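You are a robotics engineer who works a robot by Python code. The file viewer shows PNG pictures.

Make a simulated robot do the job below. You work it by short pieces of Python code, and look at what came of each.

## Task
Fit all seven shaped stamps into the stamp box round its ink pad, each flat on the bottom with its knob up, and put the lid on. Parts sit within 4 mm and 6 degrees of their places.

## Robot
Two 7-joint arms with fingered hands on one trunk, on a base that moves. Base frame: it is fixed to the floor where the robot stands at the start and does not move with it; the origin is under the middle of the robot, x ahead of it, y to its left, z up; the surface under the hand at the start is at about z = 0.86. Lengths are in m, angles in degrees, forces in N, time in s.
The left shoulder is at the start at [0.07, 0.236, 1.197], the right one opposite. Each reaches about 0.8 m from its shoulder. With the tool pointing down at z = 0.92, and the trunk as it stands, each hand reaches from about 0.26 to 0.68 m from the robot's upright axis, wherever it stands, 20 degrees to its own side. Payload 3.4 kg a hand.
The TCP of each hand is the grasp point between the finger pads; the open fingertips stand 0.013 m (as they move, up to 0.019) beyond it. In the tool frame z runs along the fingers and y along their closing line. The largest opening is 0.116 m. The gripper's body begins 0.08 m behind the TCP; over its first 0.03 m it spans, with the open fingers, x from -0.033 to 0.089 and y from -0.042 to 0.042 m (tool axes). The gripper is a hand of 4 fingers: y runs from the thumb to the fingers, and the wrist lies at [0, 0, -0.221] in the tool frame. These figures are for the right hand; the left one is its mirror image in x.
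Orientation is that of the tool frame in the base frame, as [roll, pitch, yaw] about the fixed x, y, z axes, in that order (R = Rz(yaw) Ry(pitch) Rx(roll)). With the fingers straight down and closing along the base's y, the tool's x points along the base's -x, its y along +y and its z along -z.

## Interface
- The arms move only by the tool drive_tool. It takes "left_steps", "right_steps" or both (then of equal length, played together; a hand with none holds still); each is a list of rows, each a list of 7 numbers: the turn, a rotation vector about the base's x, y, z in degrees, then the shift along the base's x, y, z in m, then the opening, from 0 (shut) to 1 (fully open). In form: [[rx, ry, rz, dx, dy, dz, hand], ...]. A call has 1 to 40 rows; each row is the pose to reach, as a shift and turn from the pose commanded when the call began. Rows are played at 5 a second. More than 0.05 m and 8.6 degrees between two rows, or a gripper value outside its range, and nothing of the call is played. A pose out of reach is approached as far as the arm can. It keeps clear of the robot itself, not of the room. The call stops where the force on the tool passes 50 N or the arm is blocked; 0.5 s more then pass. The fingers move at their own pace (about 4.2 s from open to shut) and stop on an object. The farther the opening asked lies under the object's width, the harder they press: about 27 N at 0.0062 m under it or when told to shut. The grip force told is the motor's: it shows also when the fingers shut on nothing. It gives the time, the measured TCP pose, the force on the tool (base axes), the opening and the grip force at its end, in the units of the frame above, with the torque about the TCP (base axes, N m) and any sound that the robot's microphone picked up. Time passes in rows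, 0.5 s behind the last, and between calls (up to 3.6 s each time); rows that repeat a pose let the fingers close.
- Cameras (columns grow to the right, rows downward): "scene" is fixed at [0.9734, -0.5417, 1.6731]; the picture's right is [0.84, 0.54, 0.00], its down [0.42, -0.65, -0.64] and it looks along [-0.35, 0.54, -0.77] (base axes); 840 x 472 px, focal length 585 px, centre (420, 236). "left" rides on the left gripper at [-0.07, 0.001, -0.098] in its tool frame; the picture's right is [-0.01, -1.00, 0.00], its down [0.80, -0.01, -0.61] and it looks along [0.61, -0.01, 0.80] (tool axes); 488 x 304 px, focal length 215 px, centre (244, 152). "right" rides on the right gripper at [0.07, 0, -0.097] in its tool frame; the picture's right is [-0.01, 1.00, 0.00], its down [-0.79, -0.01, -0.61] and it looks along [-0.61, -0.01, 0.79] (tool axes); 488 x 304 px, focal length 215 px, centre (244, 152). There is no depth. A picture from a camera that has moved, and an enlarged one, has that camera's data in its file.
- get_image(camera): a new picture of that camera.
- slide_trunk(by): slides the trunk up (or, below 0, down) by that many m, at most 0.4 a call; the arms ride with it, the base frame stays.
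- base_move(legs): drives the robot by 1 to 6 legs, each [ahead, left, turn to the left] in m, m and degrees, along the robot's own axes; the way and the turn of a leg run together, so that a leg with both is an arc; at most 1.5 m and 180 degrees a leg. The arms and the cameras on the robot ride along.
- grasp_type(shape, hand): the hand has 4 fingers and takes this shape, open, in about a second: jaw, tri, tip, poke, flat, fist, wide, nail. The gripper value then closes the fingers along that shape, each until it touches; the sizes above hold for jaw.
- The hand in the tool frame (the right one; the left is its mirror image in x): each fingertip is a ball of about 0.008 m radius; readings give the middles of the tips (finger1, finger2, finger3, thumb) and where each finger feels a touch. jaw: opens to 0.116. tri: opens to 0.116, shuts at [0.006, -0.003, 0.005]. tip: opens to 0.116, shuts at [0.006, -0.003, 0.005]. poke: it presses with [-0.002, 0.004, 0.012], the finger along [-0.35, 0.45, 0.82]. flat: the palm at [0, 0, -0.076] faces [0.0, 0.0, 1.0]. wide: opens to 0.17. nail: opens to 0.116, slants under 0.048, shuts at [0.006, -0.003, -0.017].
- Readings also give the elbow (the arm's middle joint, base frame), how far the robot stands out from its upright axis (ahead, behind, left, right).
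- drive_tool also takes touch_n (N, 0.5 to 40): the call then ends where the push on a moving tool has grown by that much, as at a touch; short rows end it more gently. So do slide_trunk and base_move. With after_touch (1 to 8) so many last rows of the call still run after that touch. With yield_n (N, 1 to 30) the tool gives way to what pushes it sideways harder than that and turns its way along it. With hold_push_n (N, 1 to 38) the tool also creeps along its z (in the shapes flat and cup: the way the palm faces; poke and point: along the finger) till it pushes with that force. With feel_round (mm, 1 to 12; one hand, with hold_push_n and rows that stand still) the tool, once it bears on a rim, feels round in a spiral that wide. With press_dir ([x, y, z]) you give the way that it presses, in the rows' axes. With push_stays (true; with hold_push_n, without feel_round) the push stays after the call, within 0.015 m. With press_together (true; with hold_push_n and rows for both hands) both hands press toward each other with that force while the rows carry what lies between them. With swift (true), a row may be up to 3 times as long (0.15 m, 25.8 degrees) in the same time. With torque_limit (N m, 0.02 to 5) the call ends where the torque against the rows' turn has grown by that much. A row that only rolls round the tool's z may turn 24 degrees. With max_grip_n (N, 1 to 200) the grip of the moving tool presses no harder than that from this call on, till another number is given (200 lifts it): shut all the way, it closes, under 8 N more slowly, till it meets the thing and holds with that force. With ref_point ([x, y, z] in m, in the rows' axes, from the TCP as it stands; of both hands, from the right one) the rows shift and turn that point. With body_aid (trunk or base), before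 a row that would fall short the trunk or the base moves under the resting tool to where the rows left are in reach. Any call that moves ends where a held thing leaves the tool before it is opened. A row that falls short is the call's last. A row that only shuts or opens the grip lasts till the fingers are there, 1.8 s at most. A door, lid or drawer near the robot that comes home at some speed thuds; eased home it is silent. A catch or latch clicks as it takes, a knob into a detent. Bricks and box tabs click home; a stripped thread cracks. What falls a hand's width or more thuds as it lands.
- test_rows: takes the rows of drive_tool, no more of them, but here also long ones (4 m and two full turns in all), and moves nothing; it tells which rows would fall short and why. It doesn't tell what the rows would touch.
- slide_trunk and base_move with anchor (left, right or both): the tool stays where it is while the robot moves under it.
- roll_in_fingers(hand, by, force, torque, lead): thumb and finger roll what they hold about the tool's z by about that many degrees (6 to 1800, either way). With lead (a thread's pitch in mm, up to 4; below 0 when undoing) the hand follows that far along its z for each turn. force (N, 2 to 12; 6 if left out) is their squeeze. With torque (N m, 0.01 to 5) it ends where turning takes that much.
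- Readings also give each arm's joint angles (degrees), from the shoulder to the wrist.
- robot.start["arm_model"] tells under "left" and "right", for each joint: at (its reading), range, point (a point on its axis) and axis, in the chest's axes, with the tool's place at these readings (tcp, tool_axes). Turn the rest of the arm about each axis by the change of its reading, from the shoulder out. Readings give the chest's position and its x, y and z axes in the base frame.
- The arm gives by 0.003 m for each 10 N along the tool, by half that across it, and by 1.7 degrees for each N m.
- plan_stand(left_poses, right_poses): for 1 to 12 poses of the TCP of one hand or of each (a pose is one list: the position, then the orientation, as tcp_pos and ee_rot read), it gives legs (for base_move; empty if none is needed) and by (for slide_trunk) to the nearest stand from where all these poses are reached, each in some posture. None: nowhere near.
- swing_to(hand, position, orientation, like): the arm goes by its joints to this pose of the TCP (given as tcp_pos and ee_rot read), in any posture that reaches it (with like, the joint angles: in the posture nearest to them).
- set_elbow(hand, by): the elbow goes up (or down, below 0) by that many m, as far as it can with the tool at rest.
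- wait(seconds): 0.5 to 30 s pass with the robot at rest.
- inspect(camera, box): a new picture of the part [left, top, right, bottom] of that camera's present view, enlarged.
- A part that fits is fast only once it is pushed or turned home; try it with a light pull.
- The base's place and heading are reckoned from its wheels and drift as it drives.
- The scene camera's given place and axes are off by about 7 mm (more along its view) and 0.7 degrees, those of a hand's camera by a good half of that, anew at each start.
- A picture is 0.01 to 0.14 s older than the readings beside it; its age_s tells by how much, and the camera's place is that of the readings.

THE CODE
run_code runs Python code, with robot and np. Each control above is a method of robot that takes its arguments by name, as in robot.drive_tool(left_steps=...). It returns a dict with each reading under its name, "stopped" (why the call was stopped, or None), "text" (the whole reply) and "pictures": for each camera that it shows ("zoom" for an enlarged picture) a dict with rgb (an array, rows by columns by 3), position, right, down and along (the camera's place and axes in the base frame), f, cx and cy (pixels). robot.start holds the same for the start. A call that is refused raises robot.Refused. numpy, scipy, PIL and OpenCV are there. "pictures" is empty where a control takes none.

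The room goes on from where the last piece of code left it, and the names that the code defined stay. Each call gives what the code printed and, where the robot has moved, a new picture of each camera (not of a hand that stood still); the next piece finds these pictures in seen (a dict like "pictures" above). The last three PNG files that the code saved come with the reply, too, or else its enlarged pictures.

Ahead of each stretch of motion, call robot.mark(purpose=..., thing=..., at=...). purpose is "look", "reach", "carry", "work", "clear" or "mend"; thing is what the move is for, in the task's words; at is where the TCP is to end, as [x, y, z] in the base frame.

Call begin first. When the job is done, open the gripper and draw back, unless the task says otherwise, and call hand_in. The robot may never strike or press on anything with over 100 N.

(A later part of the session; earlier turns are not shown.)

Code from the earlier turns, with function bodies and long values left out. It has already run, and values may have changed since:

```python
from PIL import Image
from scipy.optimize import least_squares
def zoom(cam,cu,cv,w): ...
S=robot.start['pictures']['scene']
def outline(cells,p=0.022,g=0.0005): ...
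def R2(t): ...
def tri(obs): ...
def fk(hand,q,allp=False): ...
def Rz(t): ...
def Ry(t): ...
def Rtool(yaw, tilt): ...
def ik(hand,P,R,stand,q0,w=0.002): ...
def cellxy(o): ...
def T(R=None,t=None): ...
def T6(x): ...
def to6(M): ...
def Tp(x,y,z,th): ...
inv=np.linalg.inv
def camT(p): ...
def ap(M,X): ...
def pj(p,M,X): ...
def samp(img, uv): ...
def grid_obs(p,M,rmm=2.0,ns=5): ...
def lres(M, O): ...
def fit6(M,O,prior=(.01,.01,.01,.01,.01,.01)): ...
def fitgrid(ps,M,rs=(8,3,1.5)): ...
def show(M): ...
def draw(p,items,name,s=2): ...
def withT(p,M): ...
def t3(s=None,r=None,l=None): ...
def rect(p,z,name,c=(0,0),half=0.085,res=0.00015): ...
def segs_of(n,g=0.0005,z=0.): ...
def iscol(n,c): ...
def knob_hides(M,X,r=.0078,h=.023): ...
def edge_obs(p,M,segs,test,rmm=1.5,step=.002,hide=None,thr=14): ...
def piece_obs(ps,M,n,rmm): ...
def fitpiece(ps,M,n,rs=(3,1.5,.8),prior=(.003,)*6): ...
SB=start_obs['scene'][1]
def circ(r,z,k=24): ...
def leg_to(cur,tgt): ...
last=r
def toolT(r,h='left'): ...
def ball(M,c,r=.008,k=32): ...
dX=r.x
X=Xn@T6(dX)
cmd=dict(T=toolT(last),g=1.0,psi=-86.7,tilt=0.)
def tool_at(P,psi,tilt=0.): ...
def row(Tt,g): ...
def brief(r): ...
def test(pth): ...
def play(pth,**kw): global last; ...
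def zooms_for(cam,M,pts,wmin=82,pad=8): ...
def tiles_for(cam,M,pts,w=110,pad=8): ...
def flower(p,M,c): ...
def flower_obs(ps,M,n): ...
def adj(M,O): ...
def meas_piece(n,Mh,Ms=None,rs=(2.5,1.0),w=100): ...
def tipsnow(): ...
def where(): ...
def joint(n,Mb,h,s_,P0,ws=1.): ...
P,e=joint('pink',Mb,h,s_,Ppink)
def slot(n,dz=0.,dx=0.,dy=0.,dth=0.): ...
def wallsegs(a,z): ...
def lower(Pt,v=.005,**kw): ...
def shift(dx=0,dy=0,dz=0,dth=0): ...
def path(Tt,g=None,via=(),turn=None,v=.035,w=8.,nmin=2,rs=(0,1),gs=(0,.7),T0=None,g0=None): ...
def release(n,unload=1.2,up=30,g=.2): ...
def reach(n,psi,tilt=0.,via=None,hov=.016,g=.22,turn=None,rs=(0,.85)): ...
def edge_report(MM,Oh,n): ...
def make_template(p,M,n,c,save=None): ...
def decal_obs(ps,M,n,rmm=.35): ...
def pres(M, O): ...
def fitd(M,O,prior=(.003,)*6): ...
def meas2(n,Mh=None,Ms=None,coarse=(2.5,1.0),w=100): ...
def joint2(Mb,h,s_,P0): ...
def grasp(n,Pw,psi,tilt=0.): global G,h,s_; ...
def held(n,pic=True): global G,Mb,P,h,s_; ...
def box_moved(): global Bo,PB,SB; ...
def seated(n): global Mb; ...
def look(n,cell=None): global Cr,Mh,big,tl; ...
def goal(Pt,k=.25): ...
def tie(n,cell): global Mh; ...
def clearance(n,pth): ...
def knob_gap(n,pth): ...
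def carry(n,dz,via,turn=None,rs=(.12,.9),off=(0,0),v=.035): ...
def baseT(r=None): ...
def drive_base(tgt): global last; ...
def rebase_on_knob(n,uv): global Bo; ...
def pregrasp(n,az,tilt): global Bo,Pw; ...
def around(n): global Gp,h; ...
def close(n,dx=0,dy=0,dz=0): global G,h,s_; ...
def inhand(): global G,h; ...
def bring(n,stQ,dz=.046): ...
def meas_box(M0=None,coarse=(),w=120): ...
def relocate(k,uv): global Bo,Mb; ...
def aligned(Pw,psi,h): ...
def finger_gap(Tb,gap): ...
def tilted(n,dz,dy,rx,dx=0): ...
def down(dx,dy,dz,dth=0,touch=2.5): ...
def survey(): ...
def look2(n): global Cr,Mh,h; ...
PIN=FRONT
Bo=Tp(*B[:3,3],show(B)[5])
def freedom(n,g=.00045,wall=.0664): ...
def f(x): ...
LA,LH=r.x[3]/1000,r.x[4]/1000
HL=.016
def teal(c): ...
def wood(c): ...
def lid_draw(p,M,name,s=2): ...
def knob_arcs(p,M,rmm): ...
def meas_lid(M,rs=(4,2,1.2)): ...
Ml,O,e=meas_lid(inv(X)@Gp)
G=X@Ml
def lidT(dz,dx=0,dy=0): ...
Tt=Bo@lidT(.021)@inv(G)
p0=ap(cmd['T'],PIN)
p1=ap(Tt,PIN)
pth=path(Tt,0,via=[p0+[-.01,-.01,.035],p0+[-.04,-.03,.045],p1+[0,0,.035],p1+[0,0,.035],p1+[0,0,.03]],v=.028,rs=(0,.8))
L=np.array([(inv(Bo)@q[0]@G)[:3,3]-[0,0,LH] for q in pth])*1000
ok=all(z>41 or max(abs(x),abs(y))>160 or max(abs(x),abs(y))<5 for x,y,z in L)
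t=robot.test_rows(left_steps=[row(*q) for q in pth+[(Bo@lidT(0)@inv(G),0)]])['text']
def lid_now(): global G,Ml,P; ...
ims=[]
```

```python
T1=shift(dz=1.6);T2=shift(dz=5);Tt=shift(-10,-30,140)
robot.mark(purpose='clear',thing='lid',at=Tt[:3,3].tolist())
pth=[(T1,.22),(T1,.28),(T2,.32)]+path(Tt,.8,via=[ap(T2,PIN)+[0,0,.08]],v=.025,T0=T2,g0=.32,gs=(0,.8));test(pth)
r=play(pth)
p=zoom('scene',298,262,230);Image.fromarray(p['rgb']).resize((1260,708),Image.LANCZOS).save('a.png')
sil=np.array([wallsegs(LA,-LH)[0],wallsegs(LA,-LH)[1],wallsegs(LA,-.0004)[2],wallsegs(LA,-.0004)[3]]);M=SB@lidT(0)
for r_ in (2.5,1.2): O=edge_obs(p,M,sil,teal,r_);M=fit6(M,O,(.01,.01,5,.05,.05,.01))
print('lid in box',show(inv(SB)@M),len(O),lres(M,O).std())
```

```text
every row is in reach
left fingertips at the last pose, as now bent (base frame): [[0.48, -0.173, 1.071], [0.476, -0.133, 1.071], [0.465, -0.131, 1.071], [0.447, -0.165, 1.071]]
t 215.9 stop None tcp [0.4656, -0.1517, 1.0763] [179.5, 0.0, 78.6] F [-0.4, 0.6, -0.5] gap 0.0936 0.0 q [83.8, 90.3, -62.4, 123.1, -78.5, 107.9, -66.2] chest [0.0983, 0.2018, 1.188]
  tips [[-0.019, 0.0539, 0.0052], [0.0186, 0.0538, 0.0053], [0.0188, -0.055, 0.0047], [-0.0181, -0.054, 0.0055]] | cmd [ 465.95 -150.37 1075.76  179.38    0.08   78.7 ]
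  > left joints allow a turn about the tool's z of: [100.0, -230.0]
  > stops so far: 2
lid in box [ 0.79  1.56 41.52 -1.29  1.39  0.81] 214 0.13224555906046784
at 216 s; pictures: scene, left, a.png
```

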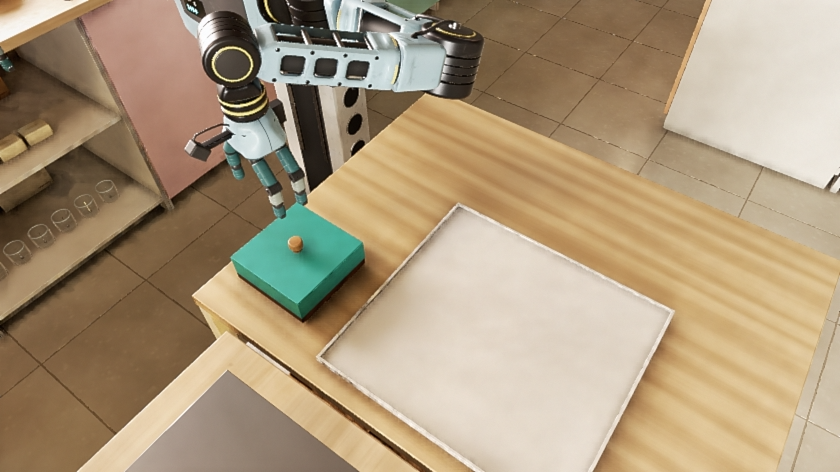

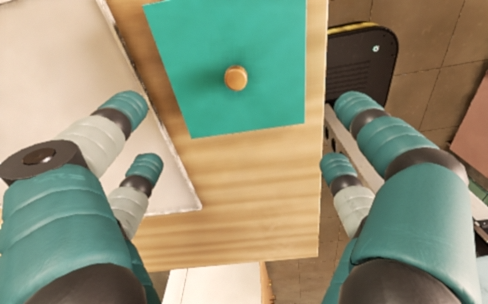

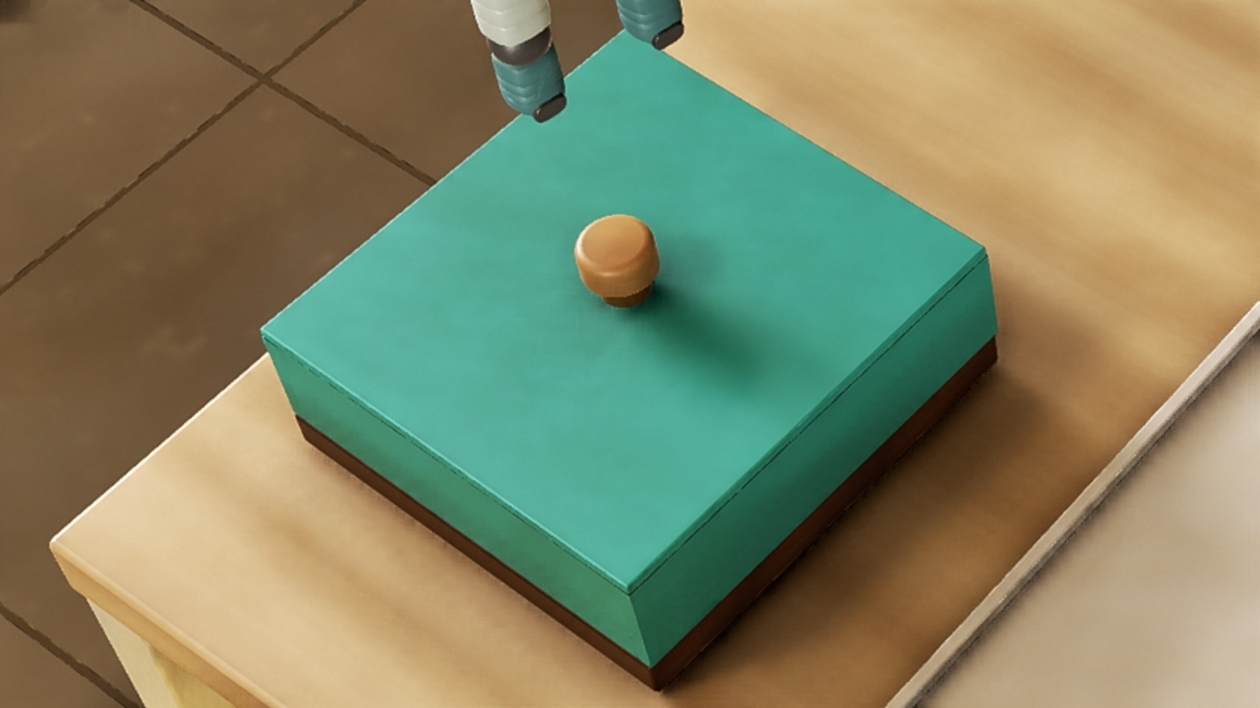

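```python
p0=robot.get_image(camera='left')['pictures']['left'];Cr=camT(p0)@T6(dX);M=inv(Cr)@Bo@lidT(0)
tl=tiles_for('left',M,wallsegs(LA,0).reshape(-1,3),w=110);pk=zooms_for('left',M,circ(.017,.016).reshape(-1,3))
for r_ in (4,2,1.2):
    Oh=np.vstack([edge_obs(q,M,wallsegs(LA,-.0004),teal,r_) for q in tl]+[knob_arcs(pk,M,r_+.3)]*2);M=fit6(M,Oh,(.01,)*6)
print('lid in box by hand camera',show(inv(Bo)@Cr@M),show(inv(Bo)@toolT(last)@X@M),len(Oh),lres(M,Oh).std())
print('corner heights',ap(inv(Bo)@Cr@M,wallsegs(LA,-LH)[:,0])[:,2]*1000)
draw(p,[(SB@lidT(0),wallsegs(LA,0),(255,0,0)),(SB@lidT(0),sil[:2],(255,0,0))],'a.png',2)
```

```text
lid in box by hand camera [ 0.48  0.53 42.39 -0.03 -0.16 -0.08] [ 1.07 -0.91 43.26 -0.04 -0.08  0.02] 386 0.18006847016166183
corner heights [0.7028 1.1398 1.046  0.6089]
at 216 s; pictures: a.png
```

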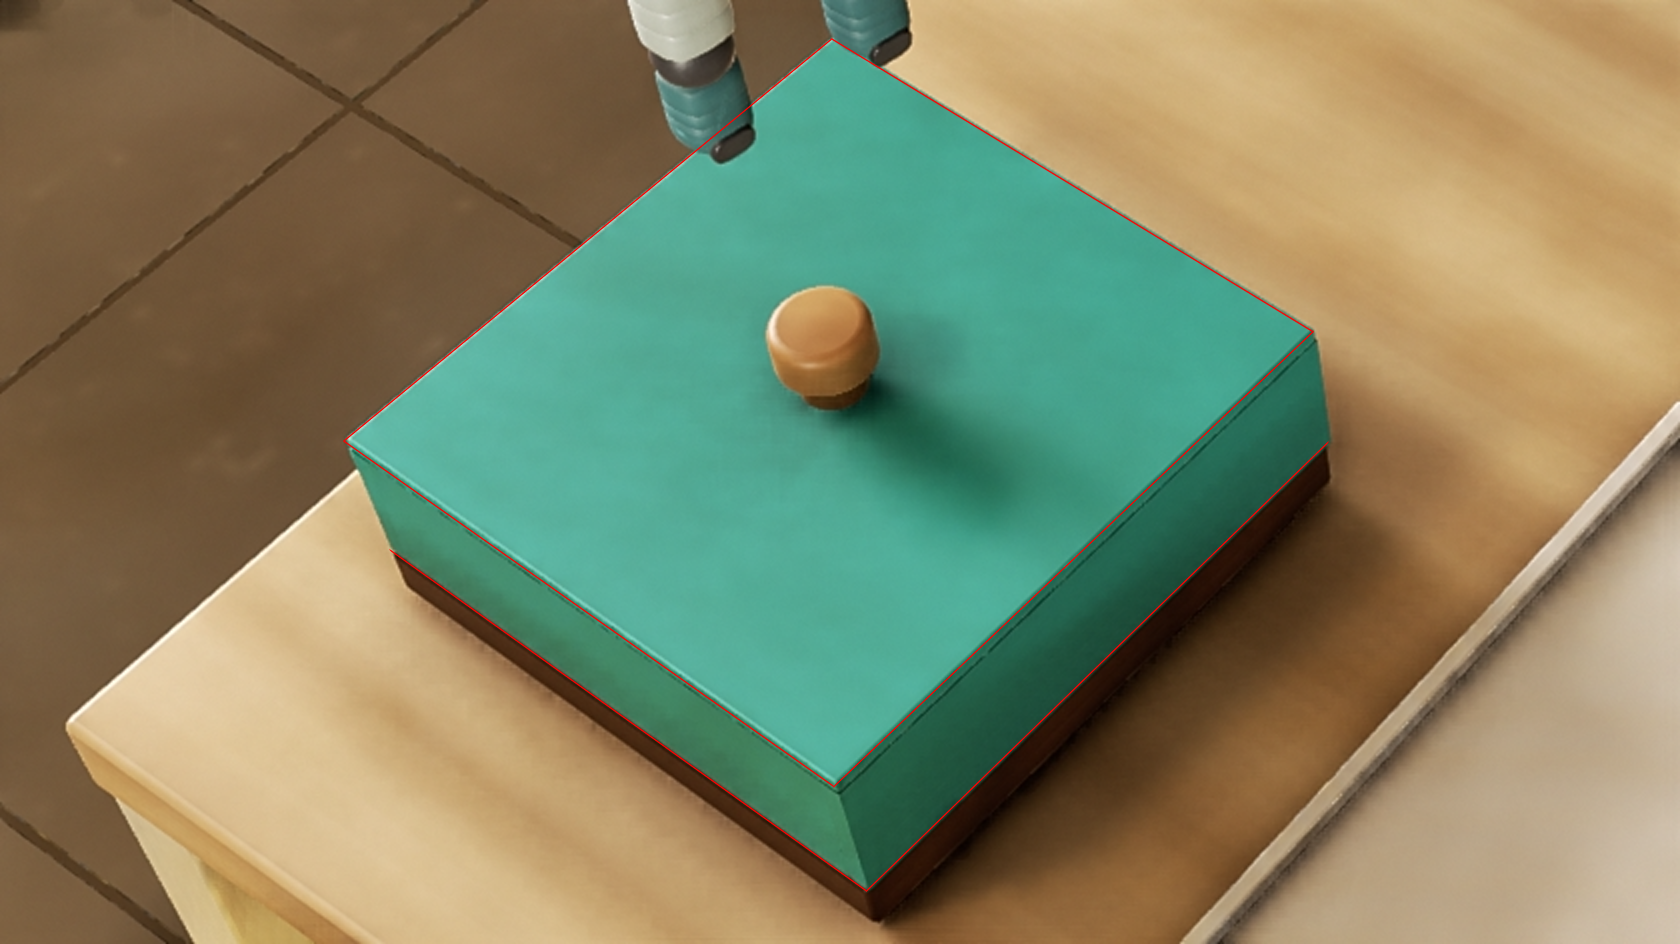

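Request:
hand_in()

```text
Handed in.
```

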